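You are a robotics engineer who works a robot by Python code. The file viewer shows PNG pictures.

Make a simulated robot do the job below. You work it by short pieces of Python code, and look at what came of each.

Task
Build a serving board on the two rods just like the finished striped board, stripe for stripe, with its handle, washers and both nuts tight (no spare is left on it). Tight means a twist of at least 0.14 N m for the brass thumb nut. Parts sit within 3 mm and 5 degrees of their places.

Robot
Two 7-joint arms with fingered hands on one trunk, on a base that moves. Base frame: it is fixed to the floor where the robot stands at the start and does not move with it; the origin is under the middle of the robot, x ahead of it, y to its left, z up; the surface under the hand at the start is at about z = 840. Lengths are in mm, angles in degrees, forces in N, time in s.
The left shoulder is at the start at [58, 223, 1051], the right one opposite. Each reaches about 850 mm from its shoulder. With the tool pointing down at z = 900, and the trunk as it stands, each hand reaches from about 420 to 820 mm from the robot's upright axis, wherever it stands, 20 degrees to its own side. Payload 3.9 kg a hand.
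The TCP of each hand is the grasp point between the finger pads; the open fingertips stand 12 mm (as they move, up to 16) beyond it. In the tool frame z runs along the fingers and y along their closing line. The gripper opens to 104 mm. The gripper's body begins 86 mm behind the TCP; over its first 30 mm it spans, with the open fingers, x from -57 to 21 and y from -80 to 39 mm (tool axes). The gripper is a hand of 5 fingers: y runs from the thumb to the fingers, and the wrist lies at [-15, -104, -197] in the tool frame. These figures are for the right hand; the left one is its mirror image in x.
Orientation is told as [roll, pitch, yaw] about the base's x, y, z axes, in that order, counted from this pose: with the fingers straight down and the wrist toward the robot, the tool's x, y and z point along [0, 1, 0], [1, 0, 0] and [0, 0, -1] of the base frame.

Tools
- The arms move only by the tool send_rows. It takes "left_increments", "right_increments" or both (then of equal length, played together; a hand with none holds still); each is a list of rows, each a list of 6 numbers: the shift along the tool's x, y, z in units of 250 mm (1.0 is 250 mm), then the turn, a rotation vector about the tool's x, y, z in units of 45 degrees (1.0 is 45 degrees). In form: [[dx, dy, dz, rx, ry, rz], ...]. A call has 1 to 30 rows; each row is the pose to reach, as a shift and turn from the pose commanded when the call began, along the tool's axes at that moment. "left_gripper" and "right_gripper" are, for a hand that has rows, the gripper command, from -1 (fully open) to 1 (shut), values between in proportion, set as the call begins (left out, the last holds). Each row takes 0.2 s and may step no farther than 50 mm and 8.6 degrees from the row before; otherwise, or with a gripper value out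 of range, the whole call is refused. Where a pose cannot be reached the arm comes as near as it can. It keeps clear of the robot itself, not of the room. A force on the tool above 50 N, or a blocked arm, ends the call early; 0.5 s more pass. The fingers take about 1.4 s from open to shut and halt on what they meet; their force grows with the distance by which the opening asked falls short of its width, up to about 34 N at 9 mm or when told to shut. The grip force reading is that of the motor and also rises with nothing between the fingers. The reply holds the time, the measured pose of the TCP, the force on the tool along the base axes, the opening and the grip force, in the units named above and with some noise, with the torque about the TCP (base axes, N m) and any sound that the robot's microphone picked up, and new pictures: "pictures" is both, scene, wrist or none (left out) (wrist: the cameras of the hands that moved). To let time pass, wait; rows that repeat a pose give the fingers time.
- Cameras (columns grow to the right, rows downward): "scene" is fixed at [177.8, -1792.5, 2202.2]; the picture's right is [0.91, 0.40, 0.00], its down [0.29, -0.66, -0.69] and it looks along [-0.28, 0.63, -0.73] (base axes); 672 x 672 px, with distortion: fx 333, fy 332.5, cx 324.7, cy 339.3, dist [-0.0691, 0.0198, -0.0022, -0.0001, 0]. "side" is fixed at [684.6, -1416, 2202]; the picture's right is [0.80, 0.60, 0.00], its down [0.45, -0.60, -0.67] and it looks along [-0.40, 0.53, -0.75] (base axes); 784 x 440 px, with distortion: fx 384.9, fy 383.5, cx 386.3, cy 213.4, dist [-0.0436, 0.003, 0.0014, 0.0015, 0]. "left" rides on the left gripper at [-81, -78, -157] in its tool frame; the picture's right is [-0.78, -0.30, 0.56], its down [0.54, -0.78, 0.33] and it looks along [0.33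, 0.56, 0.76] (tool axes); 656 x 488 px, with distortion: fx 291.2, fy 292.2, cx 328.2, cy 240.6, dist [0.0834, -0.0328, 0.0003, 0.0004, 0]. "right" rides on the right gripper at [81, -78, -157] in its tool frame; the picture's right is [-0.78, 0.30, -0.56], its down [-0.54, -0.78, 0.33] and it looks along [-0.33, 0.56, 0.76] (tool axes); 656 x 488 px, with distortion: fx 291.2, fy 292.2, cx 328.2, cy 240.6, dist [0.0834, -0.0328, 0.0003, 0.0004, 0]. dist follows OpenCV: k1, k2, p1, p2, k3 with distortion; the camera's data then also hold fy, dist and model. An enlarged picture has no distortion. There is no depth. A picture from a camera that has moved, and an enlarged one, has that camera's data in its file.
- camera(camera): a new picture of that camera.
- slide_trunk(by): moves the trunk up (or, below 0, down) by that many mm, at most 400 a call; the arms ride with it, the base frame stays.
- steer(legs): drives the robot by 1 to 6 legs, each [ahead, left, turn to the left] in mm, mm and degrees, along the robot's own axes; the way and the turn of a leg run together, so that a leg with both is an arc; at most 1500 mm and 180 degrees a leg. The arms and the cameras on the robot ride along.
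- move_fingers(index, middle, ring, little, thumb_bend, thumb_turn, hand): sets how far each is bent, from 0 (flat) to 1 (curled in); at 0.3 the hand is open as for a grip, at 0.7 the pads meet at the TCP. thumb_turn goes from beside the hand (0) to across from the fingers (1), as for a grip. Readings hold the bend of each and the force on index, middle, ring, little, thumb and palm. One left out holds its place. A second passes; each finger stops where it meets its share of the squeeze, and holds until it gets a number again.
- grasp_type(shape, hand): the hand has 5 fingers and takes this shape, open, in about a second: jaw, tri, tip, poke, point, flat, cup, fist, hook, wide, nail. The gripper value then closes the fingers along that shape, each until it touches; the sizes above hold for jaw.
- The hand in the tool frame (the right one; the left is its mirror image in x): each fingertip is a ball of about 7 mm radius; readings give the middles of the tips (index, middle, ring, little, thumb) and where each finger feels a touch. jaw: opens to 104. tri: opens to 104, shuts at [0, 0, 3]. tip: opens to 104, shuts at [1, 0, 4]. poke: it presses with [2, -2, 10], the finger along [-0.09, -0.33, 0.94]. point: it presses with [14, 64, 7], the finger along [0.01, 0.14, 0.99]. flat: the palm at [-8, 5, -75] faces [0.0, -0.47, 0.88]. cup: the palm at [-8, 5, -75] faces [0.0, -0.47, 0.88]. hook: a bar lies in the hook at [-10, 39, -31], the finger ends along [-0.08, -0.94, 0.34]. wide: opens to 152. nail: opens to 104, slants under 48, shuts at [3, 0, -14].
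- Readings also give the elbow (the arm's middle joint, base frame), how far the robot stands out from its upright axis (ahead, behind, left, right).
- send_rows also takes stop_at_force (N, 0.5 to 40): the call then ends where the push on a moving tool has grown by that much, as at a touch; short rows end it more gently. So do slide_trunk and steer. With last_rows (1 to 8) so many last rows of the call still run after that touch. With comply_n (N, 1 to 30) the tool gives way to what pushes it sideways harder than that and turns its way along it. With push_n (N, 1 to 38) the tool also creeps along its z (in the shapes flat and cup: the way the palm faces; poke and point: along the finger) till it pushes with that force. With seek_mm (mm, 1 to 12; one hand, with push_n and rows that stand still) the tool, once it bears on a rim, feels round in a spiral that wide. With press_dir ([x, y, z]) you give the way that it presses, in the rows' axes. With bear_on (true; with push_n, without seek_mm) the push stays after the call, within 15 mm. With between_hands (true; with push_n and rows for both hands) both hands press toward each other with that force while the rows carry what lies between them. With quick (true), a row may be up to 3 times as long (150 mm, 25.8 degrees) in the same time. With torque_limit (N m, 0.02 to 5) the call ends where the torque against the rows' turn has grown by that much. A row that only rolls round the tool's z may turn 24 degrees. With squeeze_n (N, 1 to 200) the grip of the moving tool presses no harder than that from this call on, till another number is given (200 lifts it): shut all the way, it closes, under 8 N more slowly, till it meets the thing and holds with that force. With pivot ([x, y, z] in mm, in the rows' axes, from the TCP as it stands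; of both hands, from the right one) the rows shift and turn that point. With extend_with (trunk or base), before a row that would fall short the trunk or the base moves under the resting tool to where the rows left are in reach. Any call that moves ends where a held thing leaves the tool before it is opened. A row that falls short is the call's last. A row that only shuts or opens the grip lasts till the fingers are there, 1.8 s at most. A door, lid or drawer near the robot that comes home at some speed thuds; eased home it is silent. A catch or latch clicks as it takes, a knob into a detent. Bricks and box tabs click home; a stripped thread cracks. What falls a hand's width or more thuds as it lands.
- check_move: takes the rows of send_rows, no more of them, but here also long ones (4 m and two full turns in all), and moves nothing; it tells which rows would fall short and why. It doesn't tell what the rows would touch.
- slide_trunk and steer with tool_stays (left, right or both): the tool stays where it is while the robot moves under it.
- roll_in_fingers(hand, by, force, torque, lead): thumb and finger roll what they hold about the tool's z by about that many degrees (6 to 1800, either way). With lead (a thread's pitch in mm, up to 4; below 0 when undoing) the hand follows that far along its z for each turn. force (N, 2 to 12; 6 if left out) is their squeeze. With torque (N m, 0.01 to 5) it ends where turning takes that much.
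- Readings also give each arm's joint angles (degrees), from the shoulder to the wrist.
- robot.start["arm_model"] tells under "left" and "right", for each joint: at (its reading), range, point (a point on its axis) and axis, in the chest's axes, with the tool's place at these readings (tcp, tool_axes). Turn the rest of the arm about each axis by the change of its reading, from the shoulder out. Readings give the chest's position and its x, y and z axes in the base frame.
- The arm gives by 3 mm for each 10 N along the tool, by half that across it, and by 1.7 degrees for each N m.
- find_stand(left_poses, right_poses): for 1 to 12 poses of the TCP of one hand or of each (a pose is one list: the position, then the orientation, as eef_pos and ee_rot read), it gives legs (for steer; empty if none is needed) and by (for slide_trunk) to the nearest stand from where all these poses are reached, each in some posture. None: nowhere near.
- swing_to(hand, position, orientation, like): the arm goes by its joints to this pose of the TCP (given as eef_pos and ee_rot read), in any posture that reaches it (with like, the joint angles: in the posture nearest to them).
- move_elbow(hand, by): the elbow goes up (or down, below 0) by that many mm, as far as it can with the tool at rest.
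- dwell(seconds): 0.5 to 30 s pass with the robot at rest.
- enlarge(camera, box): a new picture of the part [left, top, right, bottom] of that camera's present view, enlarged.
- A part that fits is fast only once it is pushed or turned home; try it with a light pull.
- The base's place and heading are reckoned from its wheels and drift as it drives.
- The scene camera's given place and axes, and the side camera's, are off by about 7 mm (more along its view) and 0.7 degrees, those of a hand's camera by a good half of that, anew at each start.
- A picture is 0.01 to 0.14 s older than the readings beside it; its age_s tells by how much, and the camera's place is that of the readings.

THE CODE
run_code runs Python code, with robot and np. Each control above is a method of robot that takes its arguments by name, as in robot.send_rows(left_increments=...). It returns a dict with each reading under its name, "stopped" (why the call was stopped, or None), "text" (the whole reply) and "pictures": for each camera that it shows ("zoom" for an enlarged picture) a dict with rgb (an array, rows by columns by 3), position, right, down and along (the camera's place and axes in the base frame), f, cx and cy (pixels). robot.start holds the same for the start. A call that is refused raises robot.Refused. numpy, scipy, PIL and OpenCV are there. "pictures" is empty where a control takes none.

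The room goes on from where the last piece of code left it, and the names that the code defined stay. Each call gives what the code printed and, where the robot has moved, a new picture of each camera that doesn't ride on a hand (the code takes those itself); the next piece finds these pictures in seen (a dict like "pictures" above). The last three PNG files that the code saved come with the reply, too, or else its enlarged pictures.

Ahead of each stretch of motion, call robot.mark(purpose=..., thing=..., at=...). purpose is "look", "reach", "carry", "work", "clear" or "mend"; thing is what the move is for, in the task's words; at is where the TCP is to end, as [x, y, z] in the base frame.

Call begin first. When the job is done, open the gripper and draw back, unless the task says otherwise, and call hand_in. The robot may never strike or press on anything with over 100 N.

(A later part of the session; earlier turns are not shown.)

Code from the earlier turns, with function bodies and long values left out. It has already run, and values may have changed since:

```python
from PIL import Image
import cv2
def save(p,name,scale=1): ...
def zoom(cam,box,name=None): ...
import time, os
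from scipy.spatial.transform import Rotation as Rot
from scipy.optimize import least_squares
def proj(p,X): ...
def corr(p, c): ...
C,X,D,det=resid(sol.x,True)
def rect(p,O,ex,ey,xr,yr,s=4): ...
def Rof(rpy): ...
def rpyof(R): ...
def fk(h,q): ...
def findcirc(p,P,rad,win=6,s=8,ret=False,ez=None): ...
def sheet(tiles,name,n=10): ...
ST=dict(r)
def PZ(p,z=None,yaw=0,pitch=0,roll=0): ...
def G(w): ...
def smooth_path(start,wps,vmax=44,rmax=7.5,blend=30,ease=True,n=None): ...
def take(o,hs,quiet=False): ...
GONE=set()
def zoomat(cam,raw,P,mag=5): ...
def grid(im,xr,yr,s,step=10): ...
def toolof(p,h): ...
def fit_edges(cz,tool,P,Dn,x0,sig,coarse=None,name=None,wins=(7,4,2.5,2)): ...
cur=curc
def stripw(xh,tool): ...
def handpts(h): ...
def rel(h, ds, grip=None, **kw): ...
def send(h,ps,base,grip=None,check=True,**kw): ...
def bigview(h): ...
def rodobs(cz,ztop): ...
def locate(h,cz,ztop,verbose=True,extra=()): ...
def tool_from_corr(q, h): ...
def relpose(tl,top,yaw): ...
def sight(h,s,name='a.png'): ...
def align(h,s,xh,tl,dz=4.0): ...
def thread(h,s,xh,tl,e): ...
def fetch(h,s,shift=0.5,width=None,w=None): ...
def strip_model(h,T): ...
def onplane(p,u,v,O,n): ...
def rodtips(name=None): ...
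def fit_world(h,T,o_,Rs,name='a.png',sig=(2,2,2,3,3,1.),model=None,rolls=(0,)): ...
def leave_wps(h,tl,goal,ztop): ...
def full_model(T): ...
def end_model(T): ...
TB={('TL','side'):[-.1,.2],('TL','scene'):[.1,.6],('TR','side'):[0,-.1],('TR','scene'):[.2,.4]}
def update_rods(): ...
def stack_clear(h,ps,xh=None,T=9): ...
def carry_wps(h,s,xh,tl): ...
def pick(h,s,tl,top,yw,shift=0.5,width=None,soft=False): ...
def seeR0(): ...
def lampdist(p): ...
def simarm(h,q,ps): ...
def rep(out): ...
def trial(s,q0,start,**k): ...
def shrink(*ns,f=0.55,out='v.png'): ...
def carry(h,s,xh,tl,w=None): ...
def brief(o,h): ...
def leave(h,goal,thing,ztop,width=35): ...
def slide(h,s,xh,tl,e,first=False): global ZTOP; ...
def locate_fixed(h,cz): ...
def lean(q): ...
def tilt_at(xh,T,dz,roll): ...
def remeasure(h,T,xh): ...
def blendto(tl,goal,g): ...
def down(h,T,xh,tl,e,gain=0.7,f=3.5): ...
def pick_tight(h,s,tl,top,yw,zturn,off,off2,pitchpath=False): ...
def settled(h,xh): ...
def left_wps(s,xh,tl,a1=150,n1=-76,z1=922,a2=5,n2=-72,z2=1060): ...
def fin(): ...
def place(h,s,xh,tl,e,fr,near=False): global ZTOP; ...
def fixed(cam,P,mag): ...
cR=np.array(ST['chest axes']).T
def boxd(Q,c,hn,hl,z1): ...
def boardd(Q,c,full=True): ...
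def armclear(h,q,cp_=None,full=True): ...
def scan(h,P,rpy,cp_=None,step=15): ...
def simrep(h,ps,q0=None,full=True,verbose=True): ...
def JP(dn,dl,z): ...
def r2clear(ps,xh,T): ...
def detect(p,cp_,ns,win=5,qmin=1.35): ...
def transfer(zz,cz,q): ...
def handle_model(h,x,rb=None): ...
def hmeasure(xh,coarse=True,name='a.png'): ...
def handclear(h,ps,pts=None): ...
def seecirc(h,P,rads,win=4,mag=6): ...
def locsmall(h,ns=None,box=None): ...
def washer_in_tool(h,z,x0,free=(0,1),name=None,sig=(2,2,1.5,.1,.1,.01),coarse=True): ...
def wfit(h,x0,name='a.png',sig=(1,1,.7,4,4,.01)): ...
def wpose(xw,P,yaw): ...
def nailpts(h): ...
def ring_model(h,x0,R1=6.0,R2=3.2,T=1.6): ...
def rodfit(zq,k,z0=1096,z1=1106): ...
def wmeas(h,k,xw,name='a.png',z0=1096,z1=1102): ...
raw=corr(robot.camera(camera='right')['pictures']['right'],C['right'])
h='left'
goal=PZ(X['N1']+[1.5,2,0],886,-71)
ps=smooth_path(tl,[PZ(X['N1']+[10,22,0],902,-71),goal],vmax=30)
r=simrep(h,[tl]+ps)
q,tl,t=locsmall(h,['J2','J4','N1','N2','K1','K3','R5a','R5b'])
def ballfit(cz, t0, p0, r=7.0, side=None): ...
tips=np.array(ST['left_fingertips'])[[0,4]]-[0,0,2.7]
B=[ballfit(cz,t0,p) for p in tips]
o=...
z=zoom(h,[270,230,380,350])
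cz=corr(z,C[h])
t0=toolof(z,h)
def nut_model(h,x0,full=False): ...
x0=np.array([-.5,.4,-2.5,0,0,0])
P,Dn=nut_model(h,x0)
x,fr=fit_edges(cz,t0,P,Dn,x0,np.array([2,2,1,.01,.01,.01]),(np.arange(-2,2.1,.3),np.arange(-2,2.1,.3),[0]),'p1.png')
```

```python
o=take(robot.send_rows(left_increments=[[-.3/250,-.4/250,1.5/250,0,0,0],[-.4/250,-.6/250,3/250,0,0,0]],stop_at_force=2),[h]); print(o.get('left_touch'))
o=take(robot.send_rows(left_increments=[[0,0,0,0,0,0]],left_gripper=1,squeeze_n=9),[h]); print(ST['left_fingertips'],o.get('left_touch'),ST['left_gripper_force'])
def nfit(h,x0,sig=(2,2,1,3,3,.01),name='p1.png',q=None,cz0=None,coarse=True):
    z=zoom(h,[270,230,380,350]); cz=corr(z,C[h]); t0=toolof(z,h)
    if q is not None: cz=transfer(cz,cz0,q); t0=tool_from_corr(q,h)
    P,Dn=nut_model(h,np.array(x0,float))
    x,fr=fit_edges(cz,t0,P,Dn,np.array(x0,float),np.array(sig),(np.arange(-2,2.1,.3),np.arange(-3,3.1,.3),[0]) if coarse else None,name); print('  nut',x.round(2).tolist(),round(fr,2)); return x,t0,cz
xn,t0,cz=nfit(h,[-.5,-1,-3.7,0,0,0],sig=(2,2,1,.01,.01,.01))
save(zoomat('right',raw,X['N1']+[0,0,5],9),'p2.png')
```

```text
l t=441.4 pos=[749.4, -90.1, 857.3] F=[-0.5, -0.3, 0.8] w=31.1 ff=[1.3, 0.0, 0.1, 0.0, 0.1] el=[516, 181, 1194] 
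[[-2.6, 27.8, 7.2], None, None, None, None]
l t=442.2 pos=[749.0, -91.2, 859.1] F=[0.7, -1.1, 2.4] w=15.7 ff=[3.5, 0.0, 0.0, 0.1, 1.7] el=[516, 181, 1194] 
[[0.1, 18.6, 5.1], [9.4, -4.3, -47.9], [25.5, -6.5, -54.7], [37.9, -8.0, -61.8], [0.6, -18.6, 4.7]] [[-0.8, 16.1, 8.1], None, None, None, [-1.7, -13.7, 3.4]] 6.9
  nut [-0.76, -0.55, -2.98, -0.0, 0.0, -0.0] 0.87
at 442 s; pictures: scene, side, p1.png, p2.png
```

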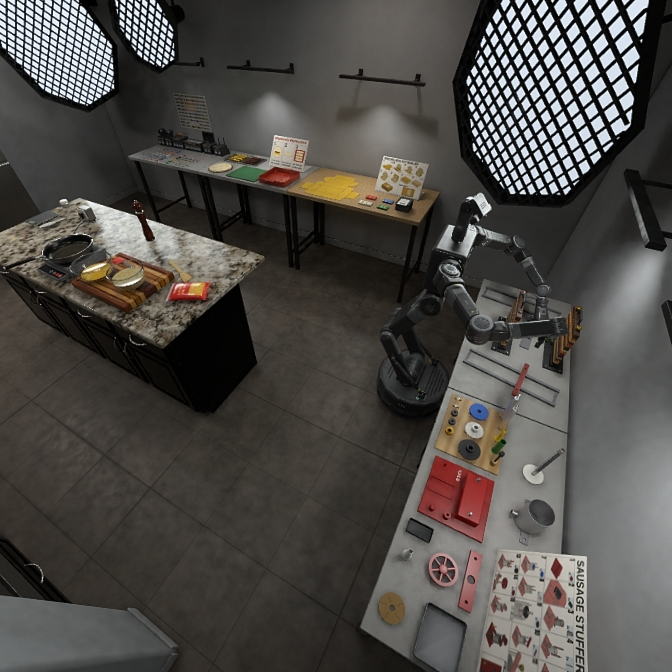

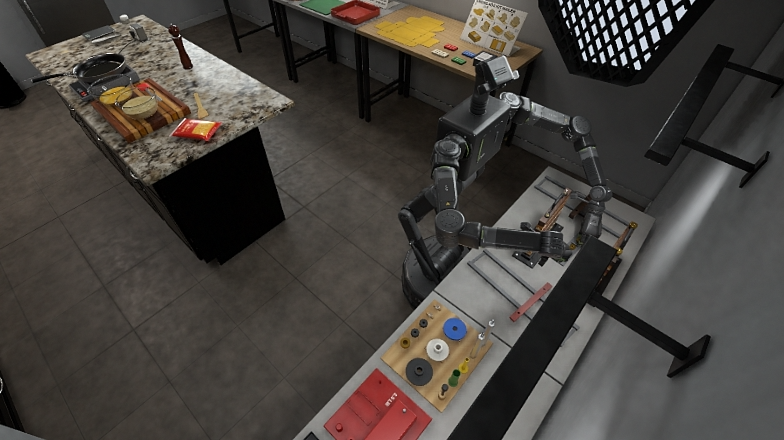

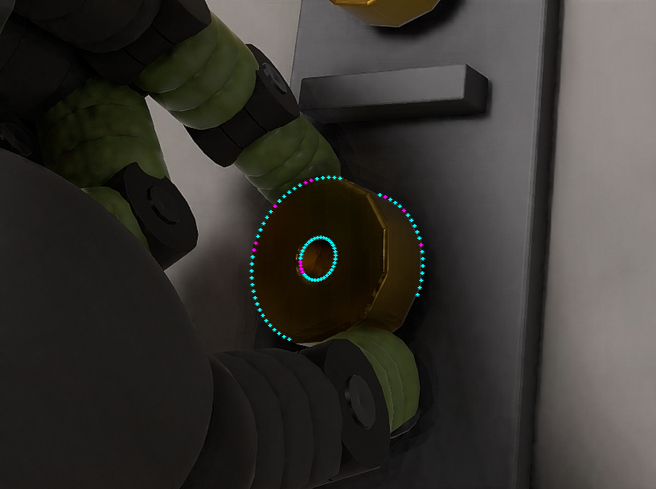

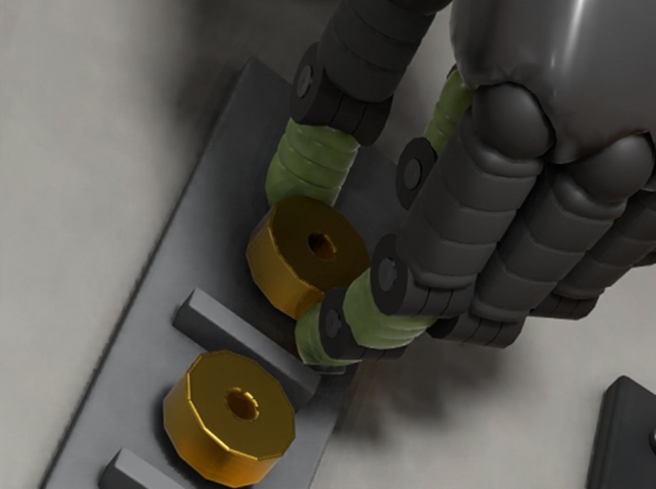

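```python
robot.mark(purpose='carry',thing='brass thumb nut',at=(X['TR']+[0,0,9]).round(1).tolist())
o=rel(h,[[0,.2,3],[0,.5,9],[1,2,19],[2,4,30]]); print(ST['left_fingertips'],o.get('left_touch'),ST['left_gripper_force']); GONE.add('N1')
xn,t0,cz=nfit(h,xn,sig=(2,2,1,4,4,.01))
save(zoomat('right',raw,t0[0],9),'p2.png')
```

```text
l t=443.5 pos=[751.2, -85.5, 887.4] F=[-0.7, -0.3, 0.2] w=22.3 ff=[7.7, 0.0, 0.0, 0.1, 7.8] el=[516, 193, 1213] 
[[0.2, 16.8, 3.2], [7.9, -3.1, -58.3], [25.5, -5.6, -64.0], [35.8, -7.2, -70.2], [-0.7, -18.1, 3.0]] [[1.1, 12.1, 3.2], None, None, None, [-2.3, -11.7, 2.4]] 8.7
  nut [-1.02, -0.17, -3.86, 0.19, 1.6, -0.0] 0.86
at 444 s; pictures: scene, side, p1.png, p2.png
```

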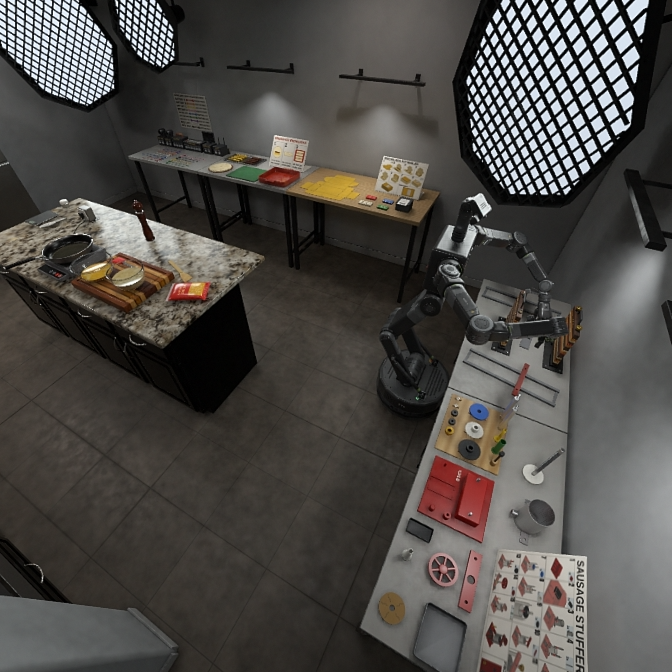

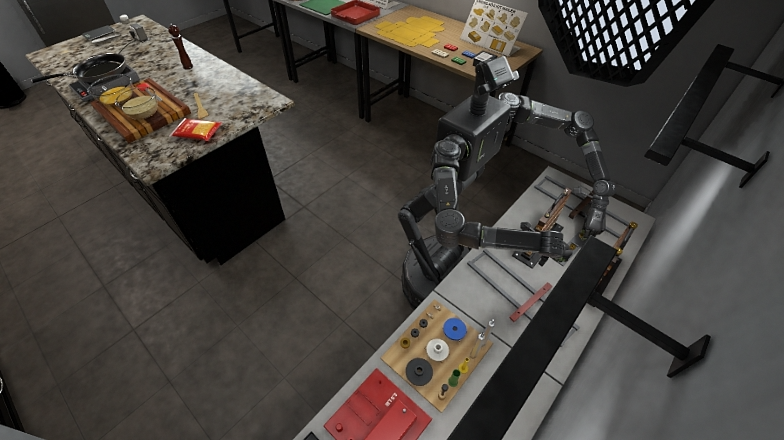

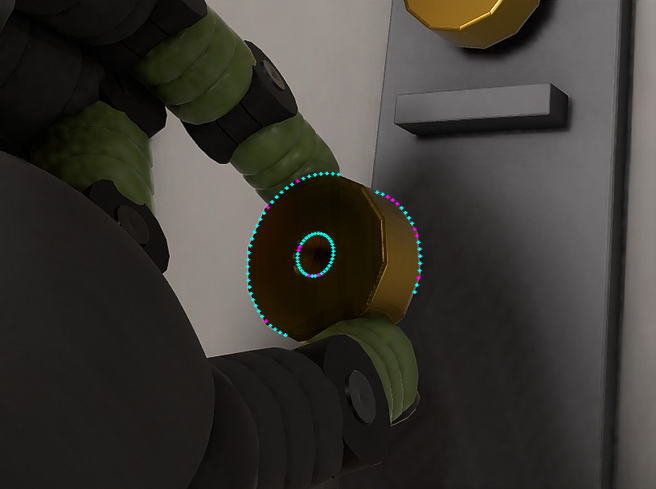

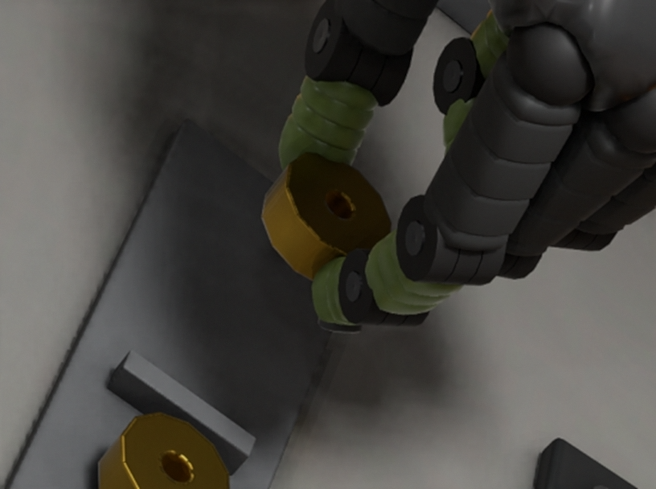

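```python
cp=np.array(ST['chest position'],float); tl=cur(h); print(cp,ST['left_joint angles'])
def tippts(h):
    sg=1 if h=='right' else -1; HP=handpts(h)[33:]; Pp=[[0,y,z] for y,z in((18,9),(34,1),(48,-25),(-20,9),(-34,-15),(-50,-40),(-58,-60))]+[[x,y,12] for x in(-13,13) for y in(-9,9)]
    for x in(-2,-17,-33,-48): Pp+=[[sg*x,y,z] for y,z in((-8,-40),(12,-33),(38,-42),(45,-70))]
    return np.vstack([HP,Pp])
def npose(xn,P,yaw):
    # tool pose that puts the nut's underside (collar end) at P, upright
    Rn=Rot.from_rotvec(np.radians([xn[3],xn[4],0])).as_matrix(); R=Rof([0,0,yaw])@Rn.T; return (np.array(P,float)+[0,0,14]-R@xn[:3],R)
def lowered(h,tl,dq3):
    q=np.array(ST[h+'_joint angles']); 
    for k in range(1,9):
        q0=q.copy(); t=ST[h+'_joint angles'][2]+dq3*k/8
        Pc=cR.T@(tl[0]-cp); Rc=cR.T@tl[1]
        f=lambda x:(lambda p,R,_:np.r_[p-Pc,Rot.from_matrix(R@Rc.T).as_rotvec()*300])(*fk(h,np.r_[x[:2],t,x[2:]]))
        x=least_squares(f,np.delete(q,2)).x; q=np.r_[x[:2],t,x[2:]]
    return q
YE=20
for nm,w in(('a',[PZ([760,-100,990],None,-72),PZ([745,-185,1100],None,-58),PZ([675,-255,1150],None,-22),npose(xn,X['TR']+[8,-2,24],YE-3),npose(xn,X['TR']+[0,0,11],YE)]),
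            ('b',[PZ([757,-85,990],None,-71),PZ([745,-130,1110],None,-60),PZ([680,-235,1152],None,-22),npose(xn,X['TR']+[8,-2,24],YE-3),npose(xn,X['TR']+[0,0,11],YE)])):
    ps=smooth_path(tl,w,vmax=40,blend=35); print(nm,len(ps),handclear(h,[tl]+ps[:-2],tippts(h)))
    for dq in(0,20,35):
        q0=lowered(h,tl,dq); print(dq,armclear(h,q0)['el']); simrep(h,[tl]+ps,q0)
```

```text
[ 172.8 -182.7 1268.6] [79.8, 36.2, -107.4, 72.3, 118.5, -35.4, -48.2]
a 18 [14.0, 46.0]
0 [517.0, 188.0, 1212.0]
  sim {'fore': 83, 'cam': 19, 'ref': 84, 'lamp': 79, 'err': 0.0, 'jm': 15, 'q': [137.0, -8.0, -122.0, 104.0, 99.0, -68.0, 125.0], 'el': [452.0, -42.0, 1497.0]}
20 [501.0, 194.0, 1168.0]
  sim {'fore': 83, 'cam': 19, 'ref': 84, 'lamp': 130, 'err': 0.0, 'jm': 11, 'q': [105.0, 3.0, -93.0, 104.0, 72.0, -104.0, 123.0], 'el': [547.0, 6.0, 1352.0]}
35 [488.0, 190.0, 1135.0]
  sim {'fore': 83, 'cam': 19, 'ref': 84, 'lamp': 189, 'err': 0.0, 'jm': 0, 'q': [94.0, 2.0, -83.0, 104.0, 62.0, -115.0, 118.0], 'el': [556.0, 3.0, 1294.0]}
b 18 [14.0, 51.0]
0 [517.0, 188.0, 1212.0]
  sim {'fore': 87, 'cam': 20, 'ref': 94, 'lamp': 60, 'err': 0.0, 'jm': 17, 'q': [134.0, -6.0, -119.0, 104.0, 96.0, -72.0, 126.0], 'el': [467.0, -33.0, 1485.0]}
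20 [501.0, 194.0, 1168.0]
  sim {'fore': 87, 'cam': 20, 'ref': 94, 'lamp': 118, 'err': 0.0, 'jm': 10, 'q': [104.0, 3.0, -93.0, 104.0, 72.0, -105.0, 123.0], 'el': [547.0, 6.0, 1349.0]}
35 [488.0, 190.0, 1135.0]
  sim {'fore': 87, 'cam': 20, 'ref': 94, 'lamp': 173, 'err': 0.0, 'jm': 0, 'q': [94.0, 2.0, -83.0, 104.0, 62.0, -115.0, 118.0], 'el': [556.0, 3.0, 1294.0]}
at 444 s; pictures: none, as the robot has not moved
```

```python
o=take(robot.move_elbow(hand='left',by=-52),[h]); print(ST['left_joint angles'])
cp=np.array(ST['chest position'],float); tl=cur(h); YE=14
w=[PZ([760,-100,990],None,-72),PZ([745,-185,1100],None,-58),PZ([675,-255,1150],None,-22),npose(xn,X['TR']+[8,-2,24],YE-3),npose(xn,X['TR']+[0,0,11],YE)]
ps=smooth_path(tl,w,vmax=40,blend=35); r=simrep(h,[tl]+ps); assert r['lamp']>110 and r['cam']>12
send(h,ps+[ps[-1]],tl); print(ST['left_fingertips'],ST['left_joint angles'],ST["left joints allow a turn about the tool's z of"])
zb,cz=bigview(h); q=locate(h,cz,1200); save(zb,'p3.png',.6)
xn,tlq,zq=nfit(h,xn,sig=(1,1,.6,3,3,.01),q=q,cz0=cz)
o_,Rs=stripw(xn,tlq); print('collar end from tip',(o_+Rs@[0,0,14]-X['TR']).round(2),rpyof(Rs).round(1))
save(zoomat('right',raw,X['TR']+[0,0,10],6),'p2.png')
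```

```text
l t=444.6 pos=[750.8, -85.5, 887.8] F=[0.4, -0.2, -1.0] w=22.3 ff=[7.6, 0.0, 0.1, 0.0, 7.7] el=[496, 198, 1166] 
[67.3, 37.4, -85.3, 72.5, 100.2, -45.7, -42.5]
  sim {'fore': 83, 'cam': 19, 'ref': 84, 'lamp': 138, 'err': 0.0, 'jm': 11, 'q': [103.0, 5.0, -91.0, 106.0, 69.0, -104.0, 117.0], 'el': [550.0, 17.0, 1340.0]}
l t=448.7 pos=[594.5, -271.7, 1131.1] F=[1.0, 0.9, -0.7] w=22.3 ff=[7.6, 0.1, 0.0, 0.0, 7.7] el=[546, 22, 1358] 
[[0.2, 16.8, 3.2], [7.4, -2.8, -58.3], [24.4, -5.5, -65.1], [37.6, -4.8, -71.6], [-0.7, -18.1, 3.0]] [106.3, 5.4, -93.7, 107.1, 71.2, -100.8, 118.6] [260.0, -90.0]
  locate shift [0.46, -1.02, -1.37] rot [0.01, -0.02, 0.05] circles 9 / 9 rod {'TL': (0, 0), 'TR': (0, 0)}
  nut [-0.73, 0.2, -3.01, -0.57, 1.8, 0.0] 0.7
collar end from tip [ 1.4  1.6 10.1] [ 0.3 -1.3 14. ]
at 449 s; pictures: scene, side, p3.png, p1.png, p2.png
```

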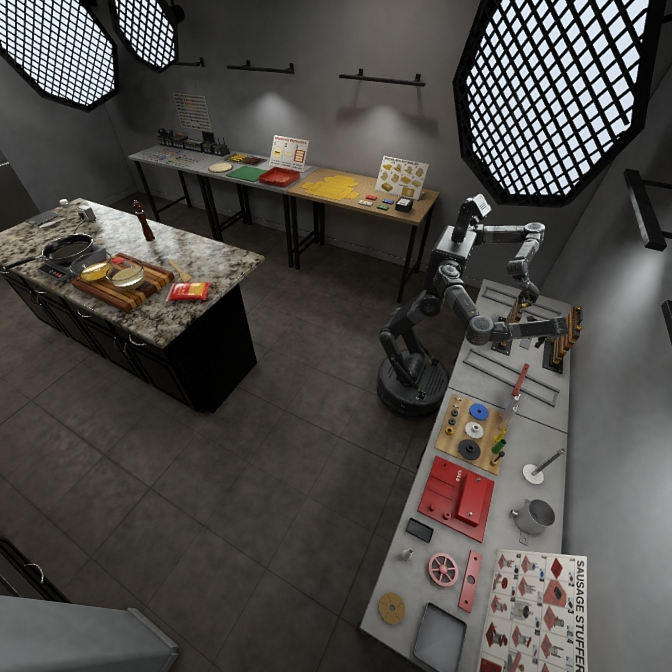

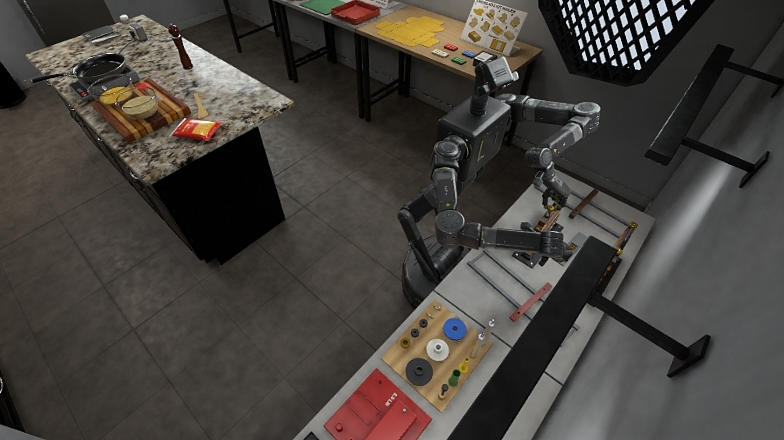

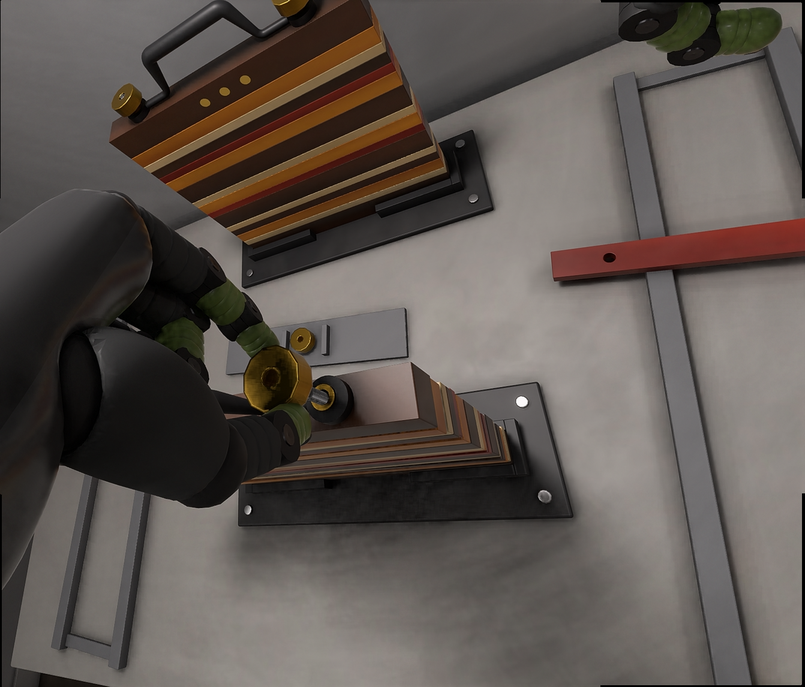

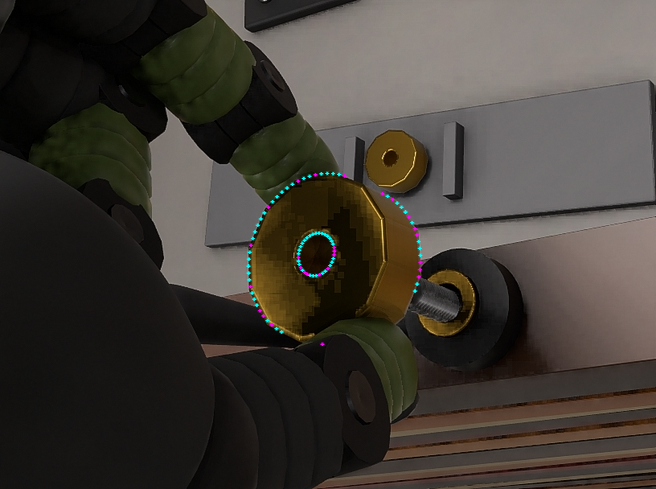

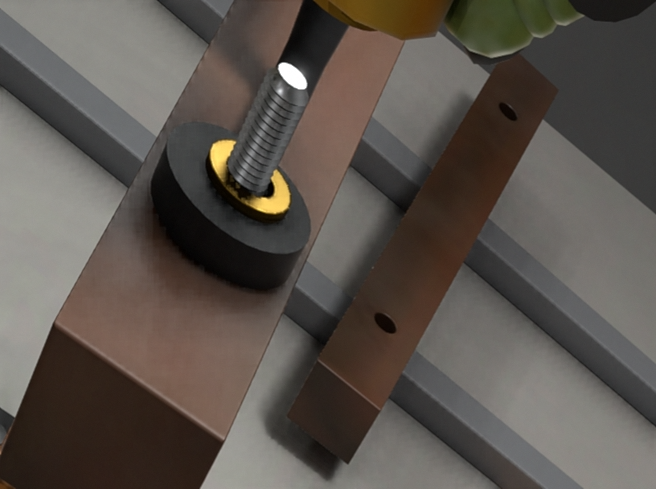

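```python
def poly_model(h,x0,R=13.0,ch=0.4):
    sg=1 if h=='right' else -1; Rn=Rot.from_rotvec(np.radians(x0[3:])).as_matrix(); c=Rn.T@(np.array([81.*sg,-78,-157])-x0[:3]); P=[];D=[]
    for a in np.arange(12)*np.pi/6:
        A=R*np.array([np.cos(a),np.sin(a),0]); B=R*np.array([np.cos(a+np.pi/6),np.sin(a+np.pi/6),0]); e=(A+B)/np.linalg.norm(A+B); t=(B-A)/np.linalg.norm(B-A); f=e@(c-A)/np.linalg.norm(c[:2])
        for s_ in np.linspace(.15,.85,6):
            p=A+(B-A)*s_; et=Rn@e
            if f<-.05:
                if et[1]>-.9: P.append(p+[0,0,ch*.5]-e*ch*.2); D.append(t)
            elif f>.25:
                P.append(p+[0,0,ch*.5]-e*ch*.5); D.append(t)
                if et[1]>-.55: P.append(p+[0,0,10-ch*.5]-e*ch*.2); D.append(t)
    return np.array(P),np.array(D)
def nfit2(h,x0,q=None,cz0=None,name='p1.png',sig=(1,1,.6,3,3,6),scan=True):
    z=zoom(h,[270,230,380,350]); cz=corr(z,C[h]); t0=toolof(z,h)
    if q is not None: cz=transfer(cz,cz0,q); t0=tool_from_corr(q,h)
    best=None; Rt=Rot.from_rotvec(np.radians([x0[3],x0[4],0]))
    for a in(np.arange(-15,15,5) if scan else [x0[5]]):
        xx=np.array(x0,float); xx[3:]=np.degrees((Rt*Rot.from_rotvec([0,0,np.radians(a)])).as_rotvec()); P,Dn=poly_model(h,xx)
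        x,fr=fit_edges(cz,t0,P,Dn,xx,np.array(sig),None,None,wins=(9,6,4,2.5))
        if best is None or fr>best[1]: best=(x,fr)
    P,Dn=poly_model(h,best[0]); x,fr=fit_edges(cz,t0,P,Dn,best[0],np.array(sig),None,name,wins=(3,2.5)); print('  nut',x.round(2).tolist(),round(fr,2)); return x,t0,cz
xn2,tlq,zq=nfit2(h,xn,q,cz); o_,Rs=stripw(xn2,tlq); print('collar end from tip',(o_+Rs@[0,0,14]-X['TR']).round(2),rpyof(Rs).round(1),rodfit(zq,'TR',1096,1103))
zs=fixed('side',o_-[0,0,8],24); r=findcirc(zs,o_,3.4,3,s=14,ret=True); r2=findcirc(zs,o_,12.7,3,s=14,ret=True); r3=findcirc(zs,X['TR'],2.1,3,s=14,ret=True); print(r[0]-o_,r[1],r2[0]-o_,r2[1],r3[0]-X['TR'],r3[1],TB['TR','side'])
save(zs,'p2.png'); Image.fromarray(r2[3]).save('p3.png')
```

```text
nut [-1.85, -0.99, -6.03, 1.4, -0.46, 3.31] 0.71
collar end from tip [ 0.1 -0.3 13.2] [-2.   0.6 10.7] (np.float64(-0.22500000000000986), 5.8500000000000005, array([-0.8,  0.5,  0. ]))
[-0.  -0.8  0. ] 2.2827244 [-0.2 -0.9  0. ] 1.691642 [ 0.1 -0.3  0. ] 3.169412 [0, -0.1]
at 449 s; pictures: p1.png, p2.png, p3.png
```

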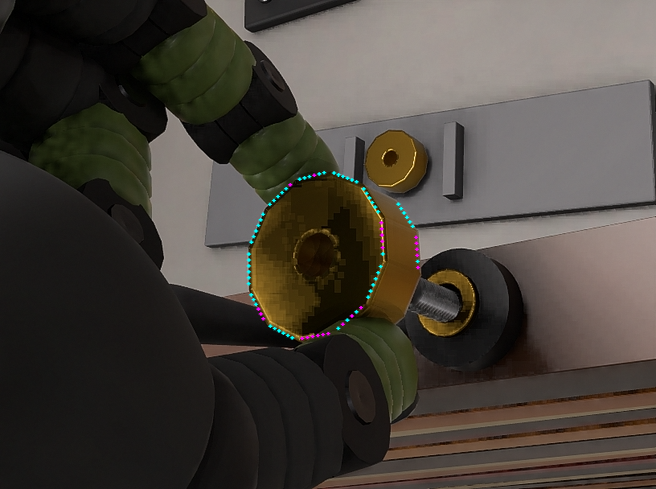

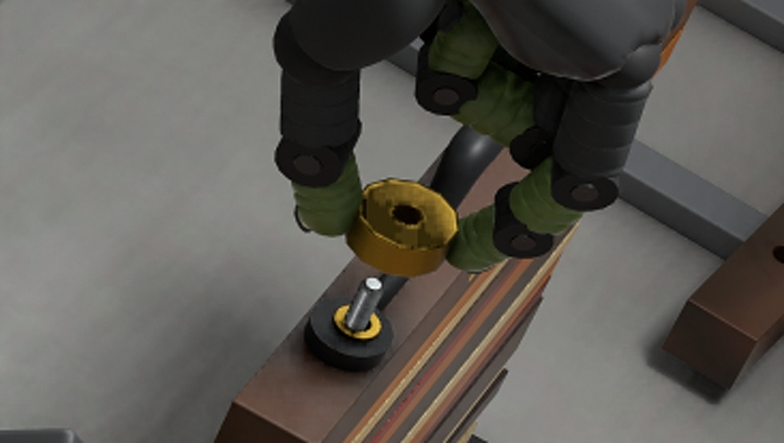

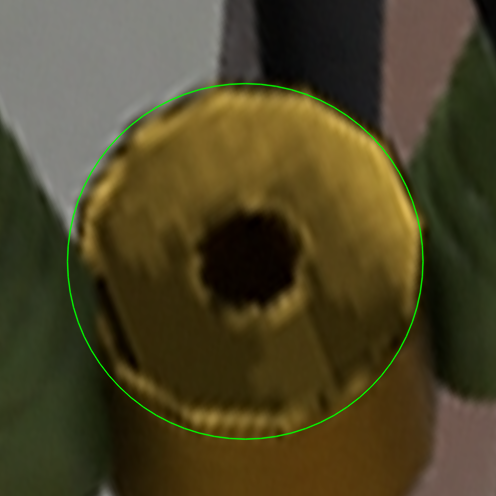

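```python
def rightview(P,mag=6):
    raw=corr(robot.camera(camera='right')['pictures']['right'],C['right']); zb,czb=bigview('right'); qr=locate('right',czb,1200)
    return transfer(corr(zoomat('right',raw,P,mag),C['right']),czb,qr)
def drawnut(z,o_,Rs,k,name,sc=2):
    v=cv2.resize(np.asarray(z['rgb']),None,fx=sc,fy=sc,interpolation=cv2.INTER_CUBIC)
    def poly(Q,col): cv2.polylines(v,[((proj(z,Q)+.5)*sc*16-8).astype(np.int32)],True,col,1,cv2.LINE_AA,4)
    A=np.arange(12)*np.pi/6; B=np.arange(36)*np.pi/18
    for zz_ in(0,10): poly(np.c_[13*np.cos(A),13*np.sin(A),0*A+zz_]@Rs.T+o_,(0,255,255))
    poly(np.c_[6*np.cos(B),6*np.sin(B),0*B+14]@Rs.T+o_,(255,0,255))
    poly(np.c_[2.1*np.cos(B),2.1*np.sin(B),0*B]+X[k],(0,255,0))
    if name: Image.fromarray(v).save(name)
    return v
zr=rightview(X['TR']+[0,0,10],8); drawnut(zr,o_,Rs,'TR','p1.png'); drawnut(zs,o_,Rs,'TR','p2.png'); os.remove('p3.png')
```

```text
locate shift [1.64, -1.68, -0.38] rot [-0.04, -0.04, 0.05] circles 8 / 9 rod {'TL': (0, 0), 'TR': (0, 0)}
at 449 s; pictures: p1.png, p2.png
```

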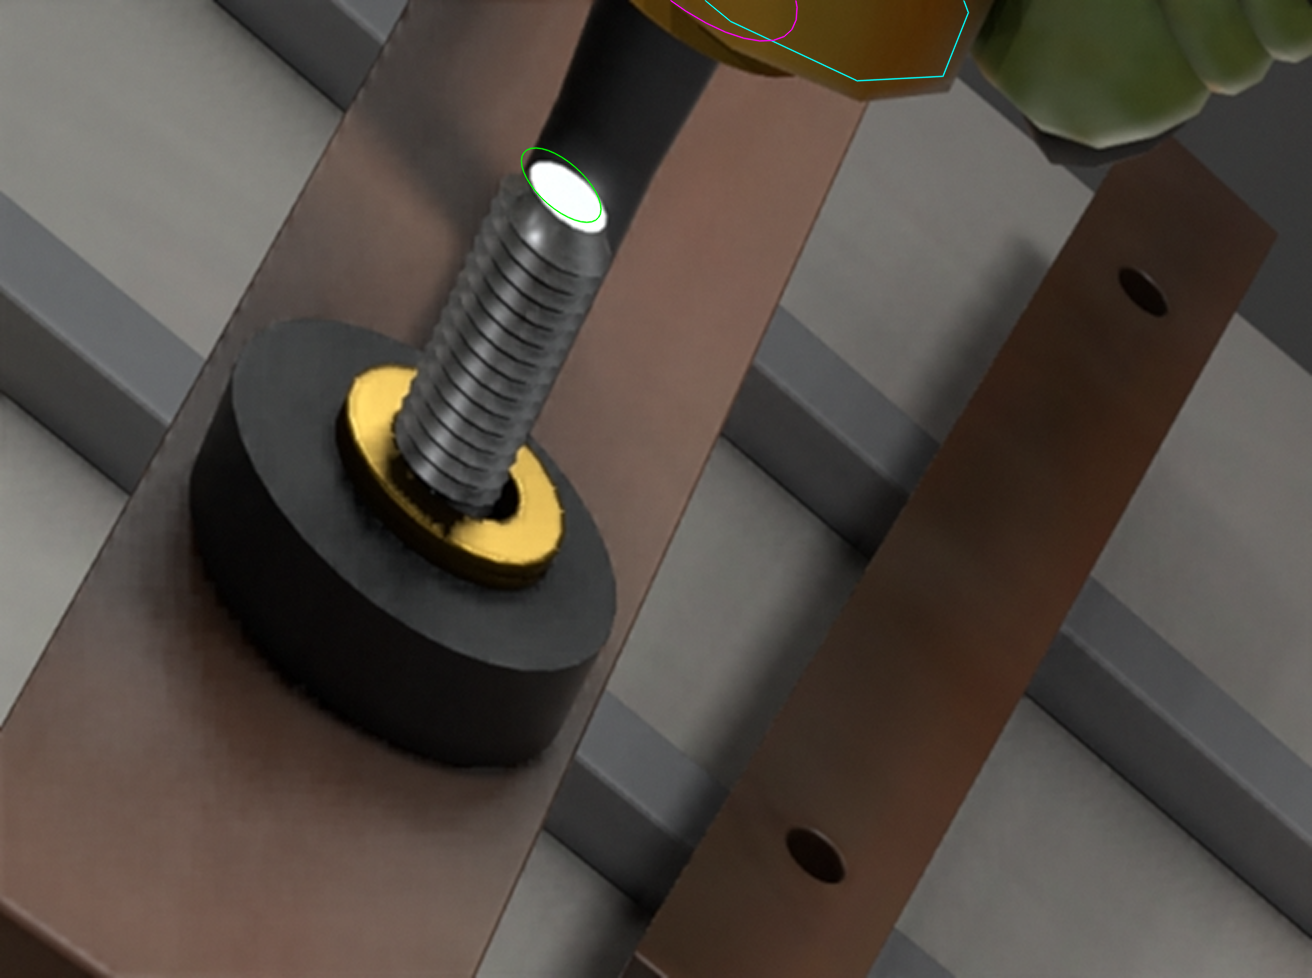

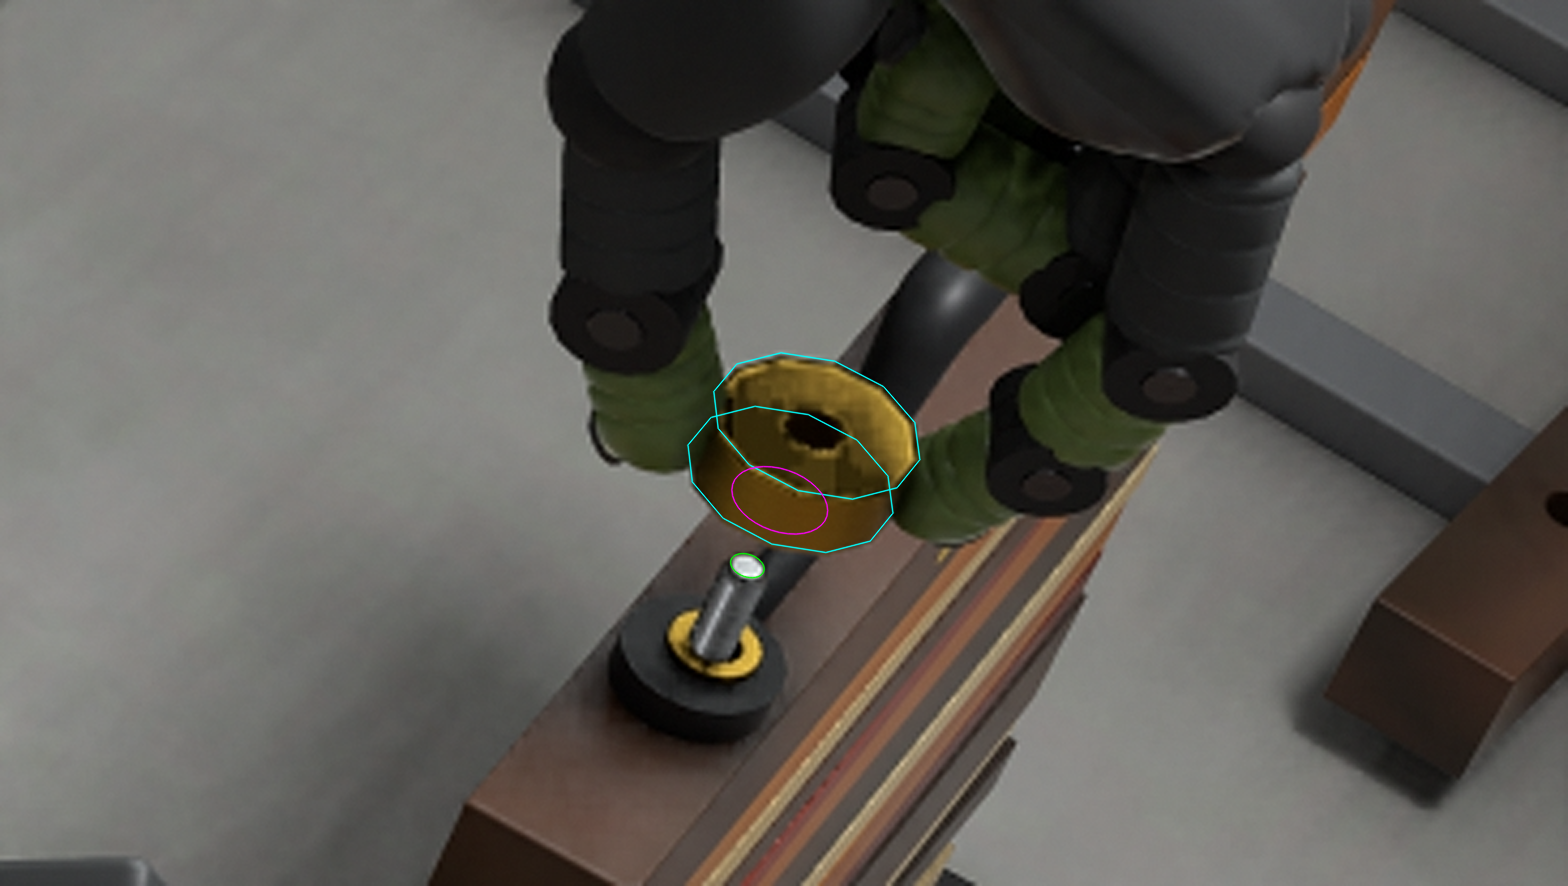

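```python
xn=np.array([-1.7,-.85,-5.7,.7,0,3.3])
def nmeas(k,xn,name='p1.png'):
    zb,cz=bigview(h); q=locate(h,cz,1200); x,tlq,zq=nfit2(h,xn,q,cz,name=name,sig=(.6,.6,.05,1,1,4),scan=False); o_,Rs=stripw(x,tlq)
    d=o_+Rs@[0,0,14]-X[k]; print('  collar end from tip',d.round(2),'tilt',rpyof(Rs).round(1),'tool',rpyof(tlq[1]).round(1)); return x,tlq,o_,Rs,d
send(h,[blendto(tlq,npose(xn,X['TR']+[0,0,7.5],YE),.7),npose(xn,X['TR']+[0,0,3],YE)],tlq,check=False)
x,tlq,o_,Rs,d=nmeas('TR',xn)
zr=rightview(X['TR']+[0,0,10],8); drawnut(zr,o_,Rs,'TR','p2.png',1)
```

```text
l t=449.5 pos=[594.5, -273.4, 1121.4] F=[0.3, 0.3, -0.5] w=22.3 ff=[7.6, 0.0, 0.1, 0.1, 7.7] el=[546, 13, 1356] 
  locate shift [-0.03, 0.27, -0.2] rot [-0.0, -0.04, 0.07] circles 9 / 9 rod {'TL': (0, 0), 'TR': (0, 0)}
  nut [-1.91, -0.65, -5.72, 2.57, 1.09, 2.23] 0.71
  collar end from tip [-0.8 -1.6  3.6] tilt [ 1.   2.1 11.8] tool [-0.  -0.5 14. ]
  locate shift [1.98, -0.09, -0.1] rot [0.02, -0.1, 0.06] circles 7 / 8 rod {'TL': (0, 0), 'TR': (0, 0)}
at 449 s; pictures: scene, side, p1.png, p2.png
```

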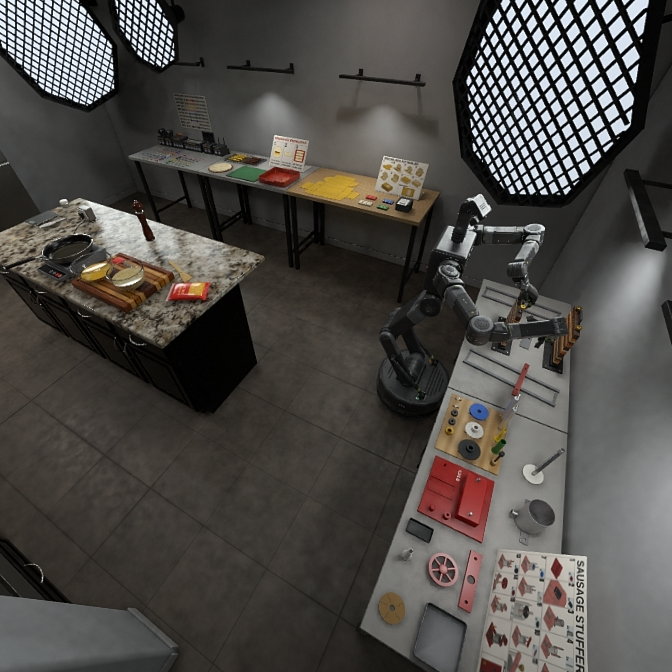

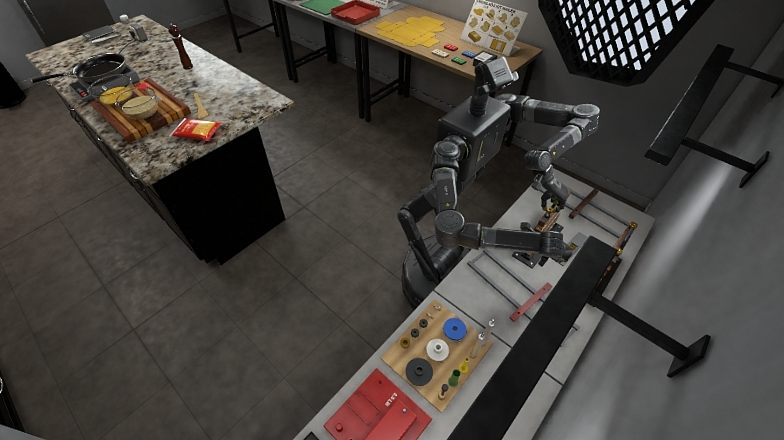

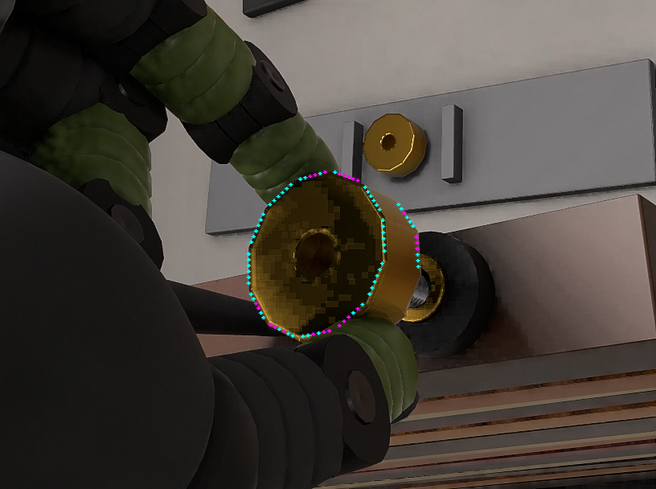

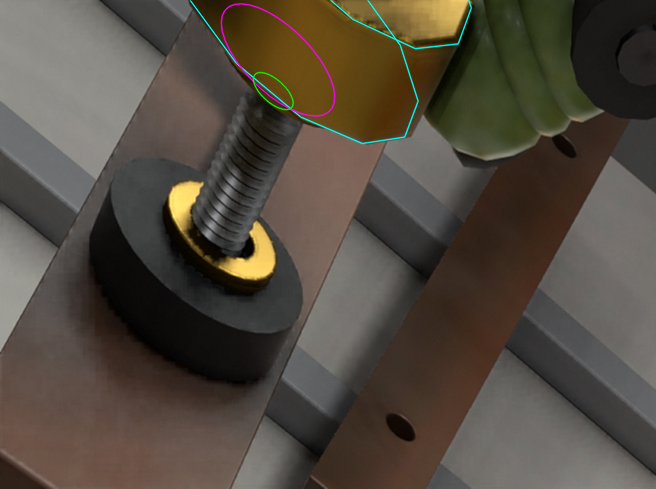

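```python
o_,Rs=stripw(xn,tlq); d0=o_+Rs@[0,0,14]-X['TR']; print(d0.round(2)); c=-(d0+d)[:2]/2*.75
o=rel(h,[[c[0],c[1],z_] for z_ in(-1.5,-3,-4.5,-6,-7.5)],stop_at_force=2.5); print(o.get('left_touch'))
x,tlq,o_,Rs,d=nmeas('TR',xn); o2,R2=stripw(xn,tlq); print((o2+R2@[0,0,14]-X['TR']).round(2))
zr=rightview(X['TR']+[0,0,10],8); save(zr,'p2.png'); save(fixed('side',X['TR'],24),'p3.png')
```

```text
[-0.6 -1.6  3.5]
l t=450.8 pos=[593.7, -272.0, 1114.1] F=[-0.4, 0.0, 0.2] w=22.3 ff=[7.6, 0.1, 0.0, 0.0, 7.7] el=[547, 14, 1348] 
[[0.7, 13.5, 3.2], None, None, None, [-2.2, -11.4, 3.7]]
  locate shift [0.43, 0.06, 0.11] rot [0.07, -0.1, -0.0] circles 10 / 10 rod {'TL': (0, 0), 'TR': (0, 0)}
  nut [-1.92, -0.64, -5.71, 2.56, 1.14, 2.24] 0.68
  collar end from tip [-0.6 -0.4 -4. ] tilt [ 1.   2.  11.8] tool [-0.1 -0.5 14. ]
[-0.3 -0.4 -4.1]
  locate shift [1.87, -0.1, -0.2] rot [0.02, -0.08, 0.06] circles 7 / 8 rod {'TL': (0, 0), 'TR': (0, 0)}
at 451 s; pictures: scene, side, p1.png, p2.png, p3.png
```

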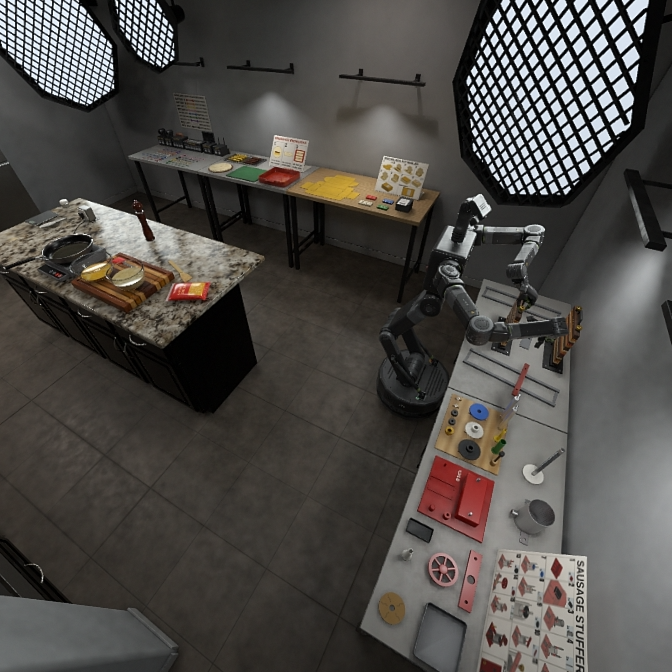

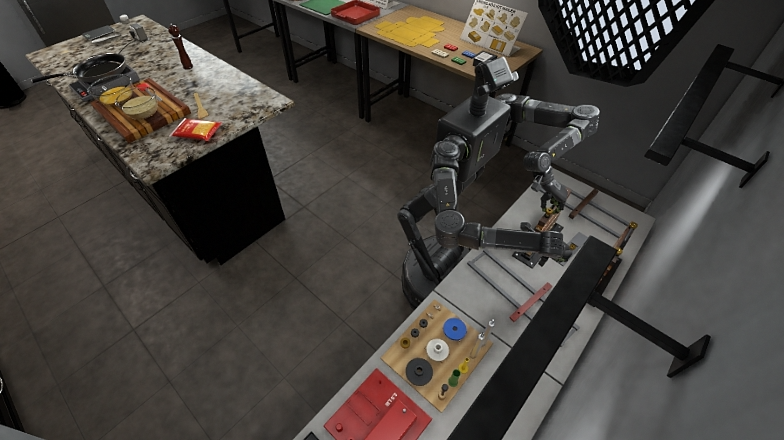

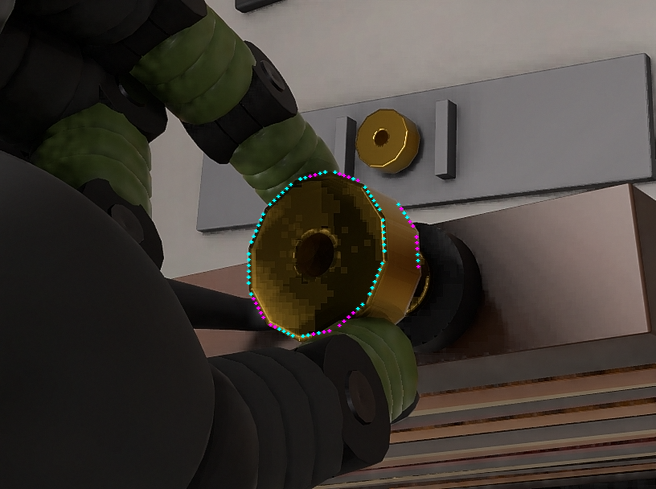

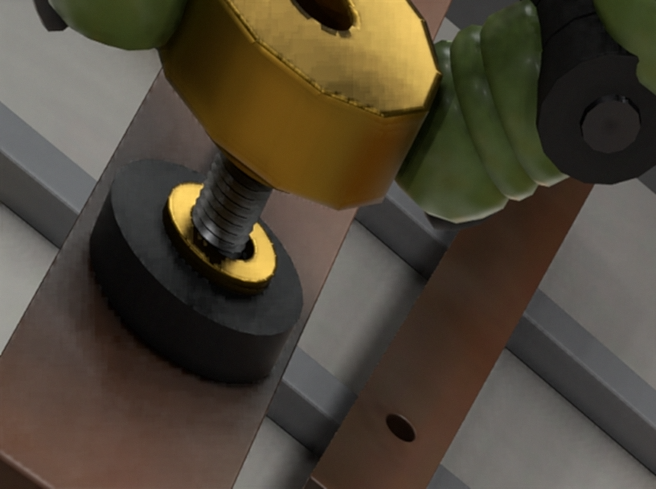

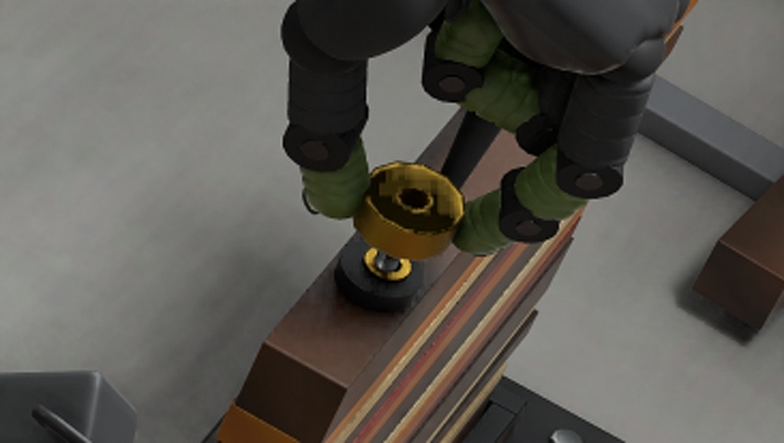

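```python
o=rel(h,[[.15,.2,z_] for z_ in(-1.2,-2.4,-3.6,-4.8,-6,-7.2)],stop_at_force=2.5); print(o.get('left_touch'))
x,tlq,o_,Rs,d=nmeas('TR',xn); o2,R2=stripw(xn,tlq); print((o2+R2@[0,0,14]-X['TR']).round(2))
zr=rightview(X['TR']+[0,0,10],8); save(zr,'p2.png'); os.remove('p3.png')
```

```text
l t=453.0 pos=[594.8, -271.7, 1106.7] F=[-0.3, -0.4, 2.1] w=22.4 ff=[7.7, 0.1, 0.0, 0.0, 8.4] el=[547, 13, 1350] stopped in row 6 (left hand): the force on the tool changed 
[[1.4, 12.6, 3.1], None, None, None, [-2.0, -12.3, 3.1]]
  locate shift [0.11, 0.01, 0.08] rot [0.09, -0.06, 0.16] circles 10 / 10 rod {'TL': (0, 0), 'TR': (0, 0)}
  nut [-1.41, -0.3, -5.71, 3.01, 0.69, 2.05] 0.71
  collar end from tip [  0.7   0.1 -10.6] tilt [ 0.6  2.6 12. ] tool [-0.1 -0.5 14. ]
[  0.8  -0.4 -10.6]
  locate shift [1.92, -0.02, -0.12] rot [0.02, -0.09, 0.07] circles 7 / 8 rod {'TL': (0, 0), 'TR': (0, 0)}
at 453 s; pictures: scene, side, p1.png, p2.png
```

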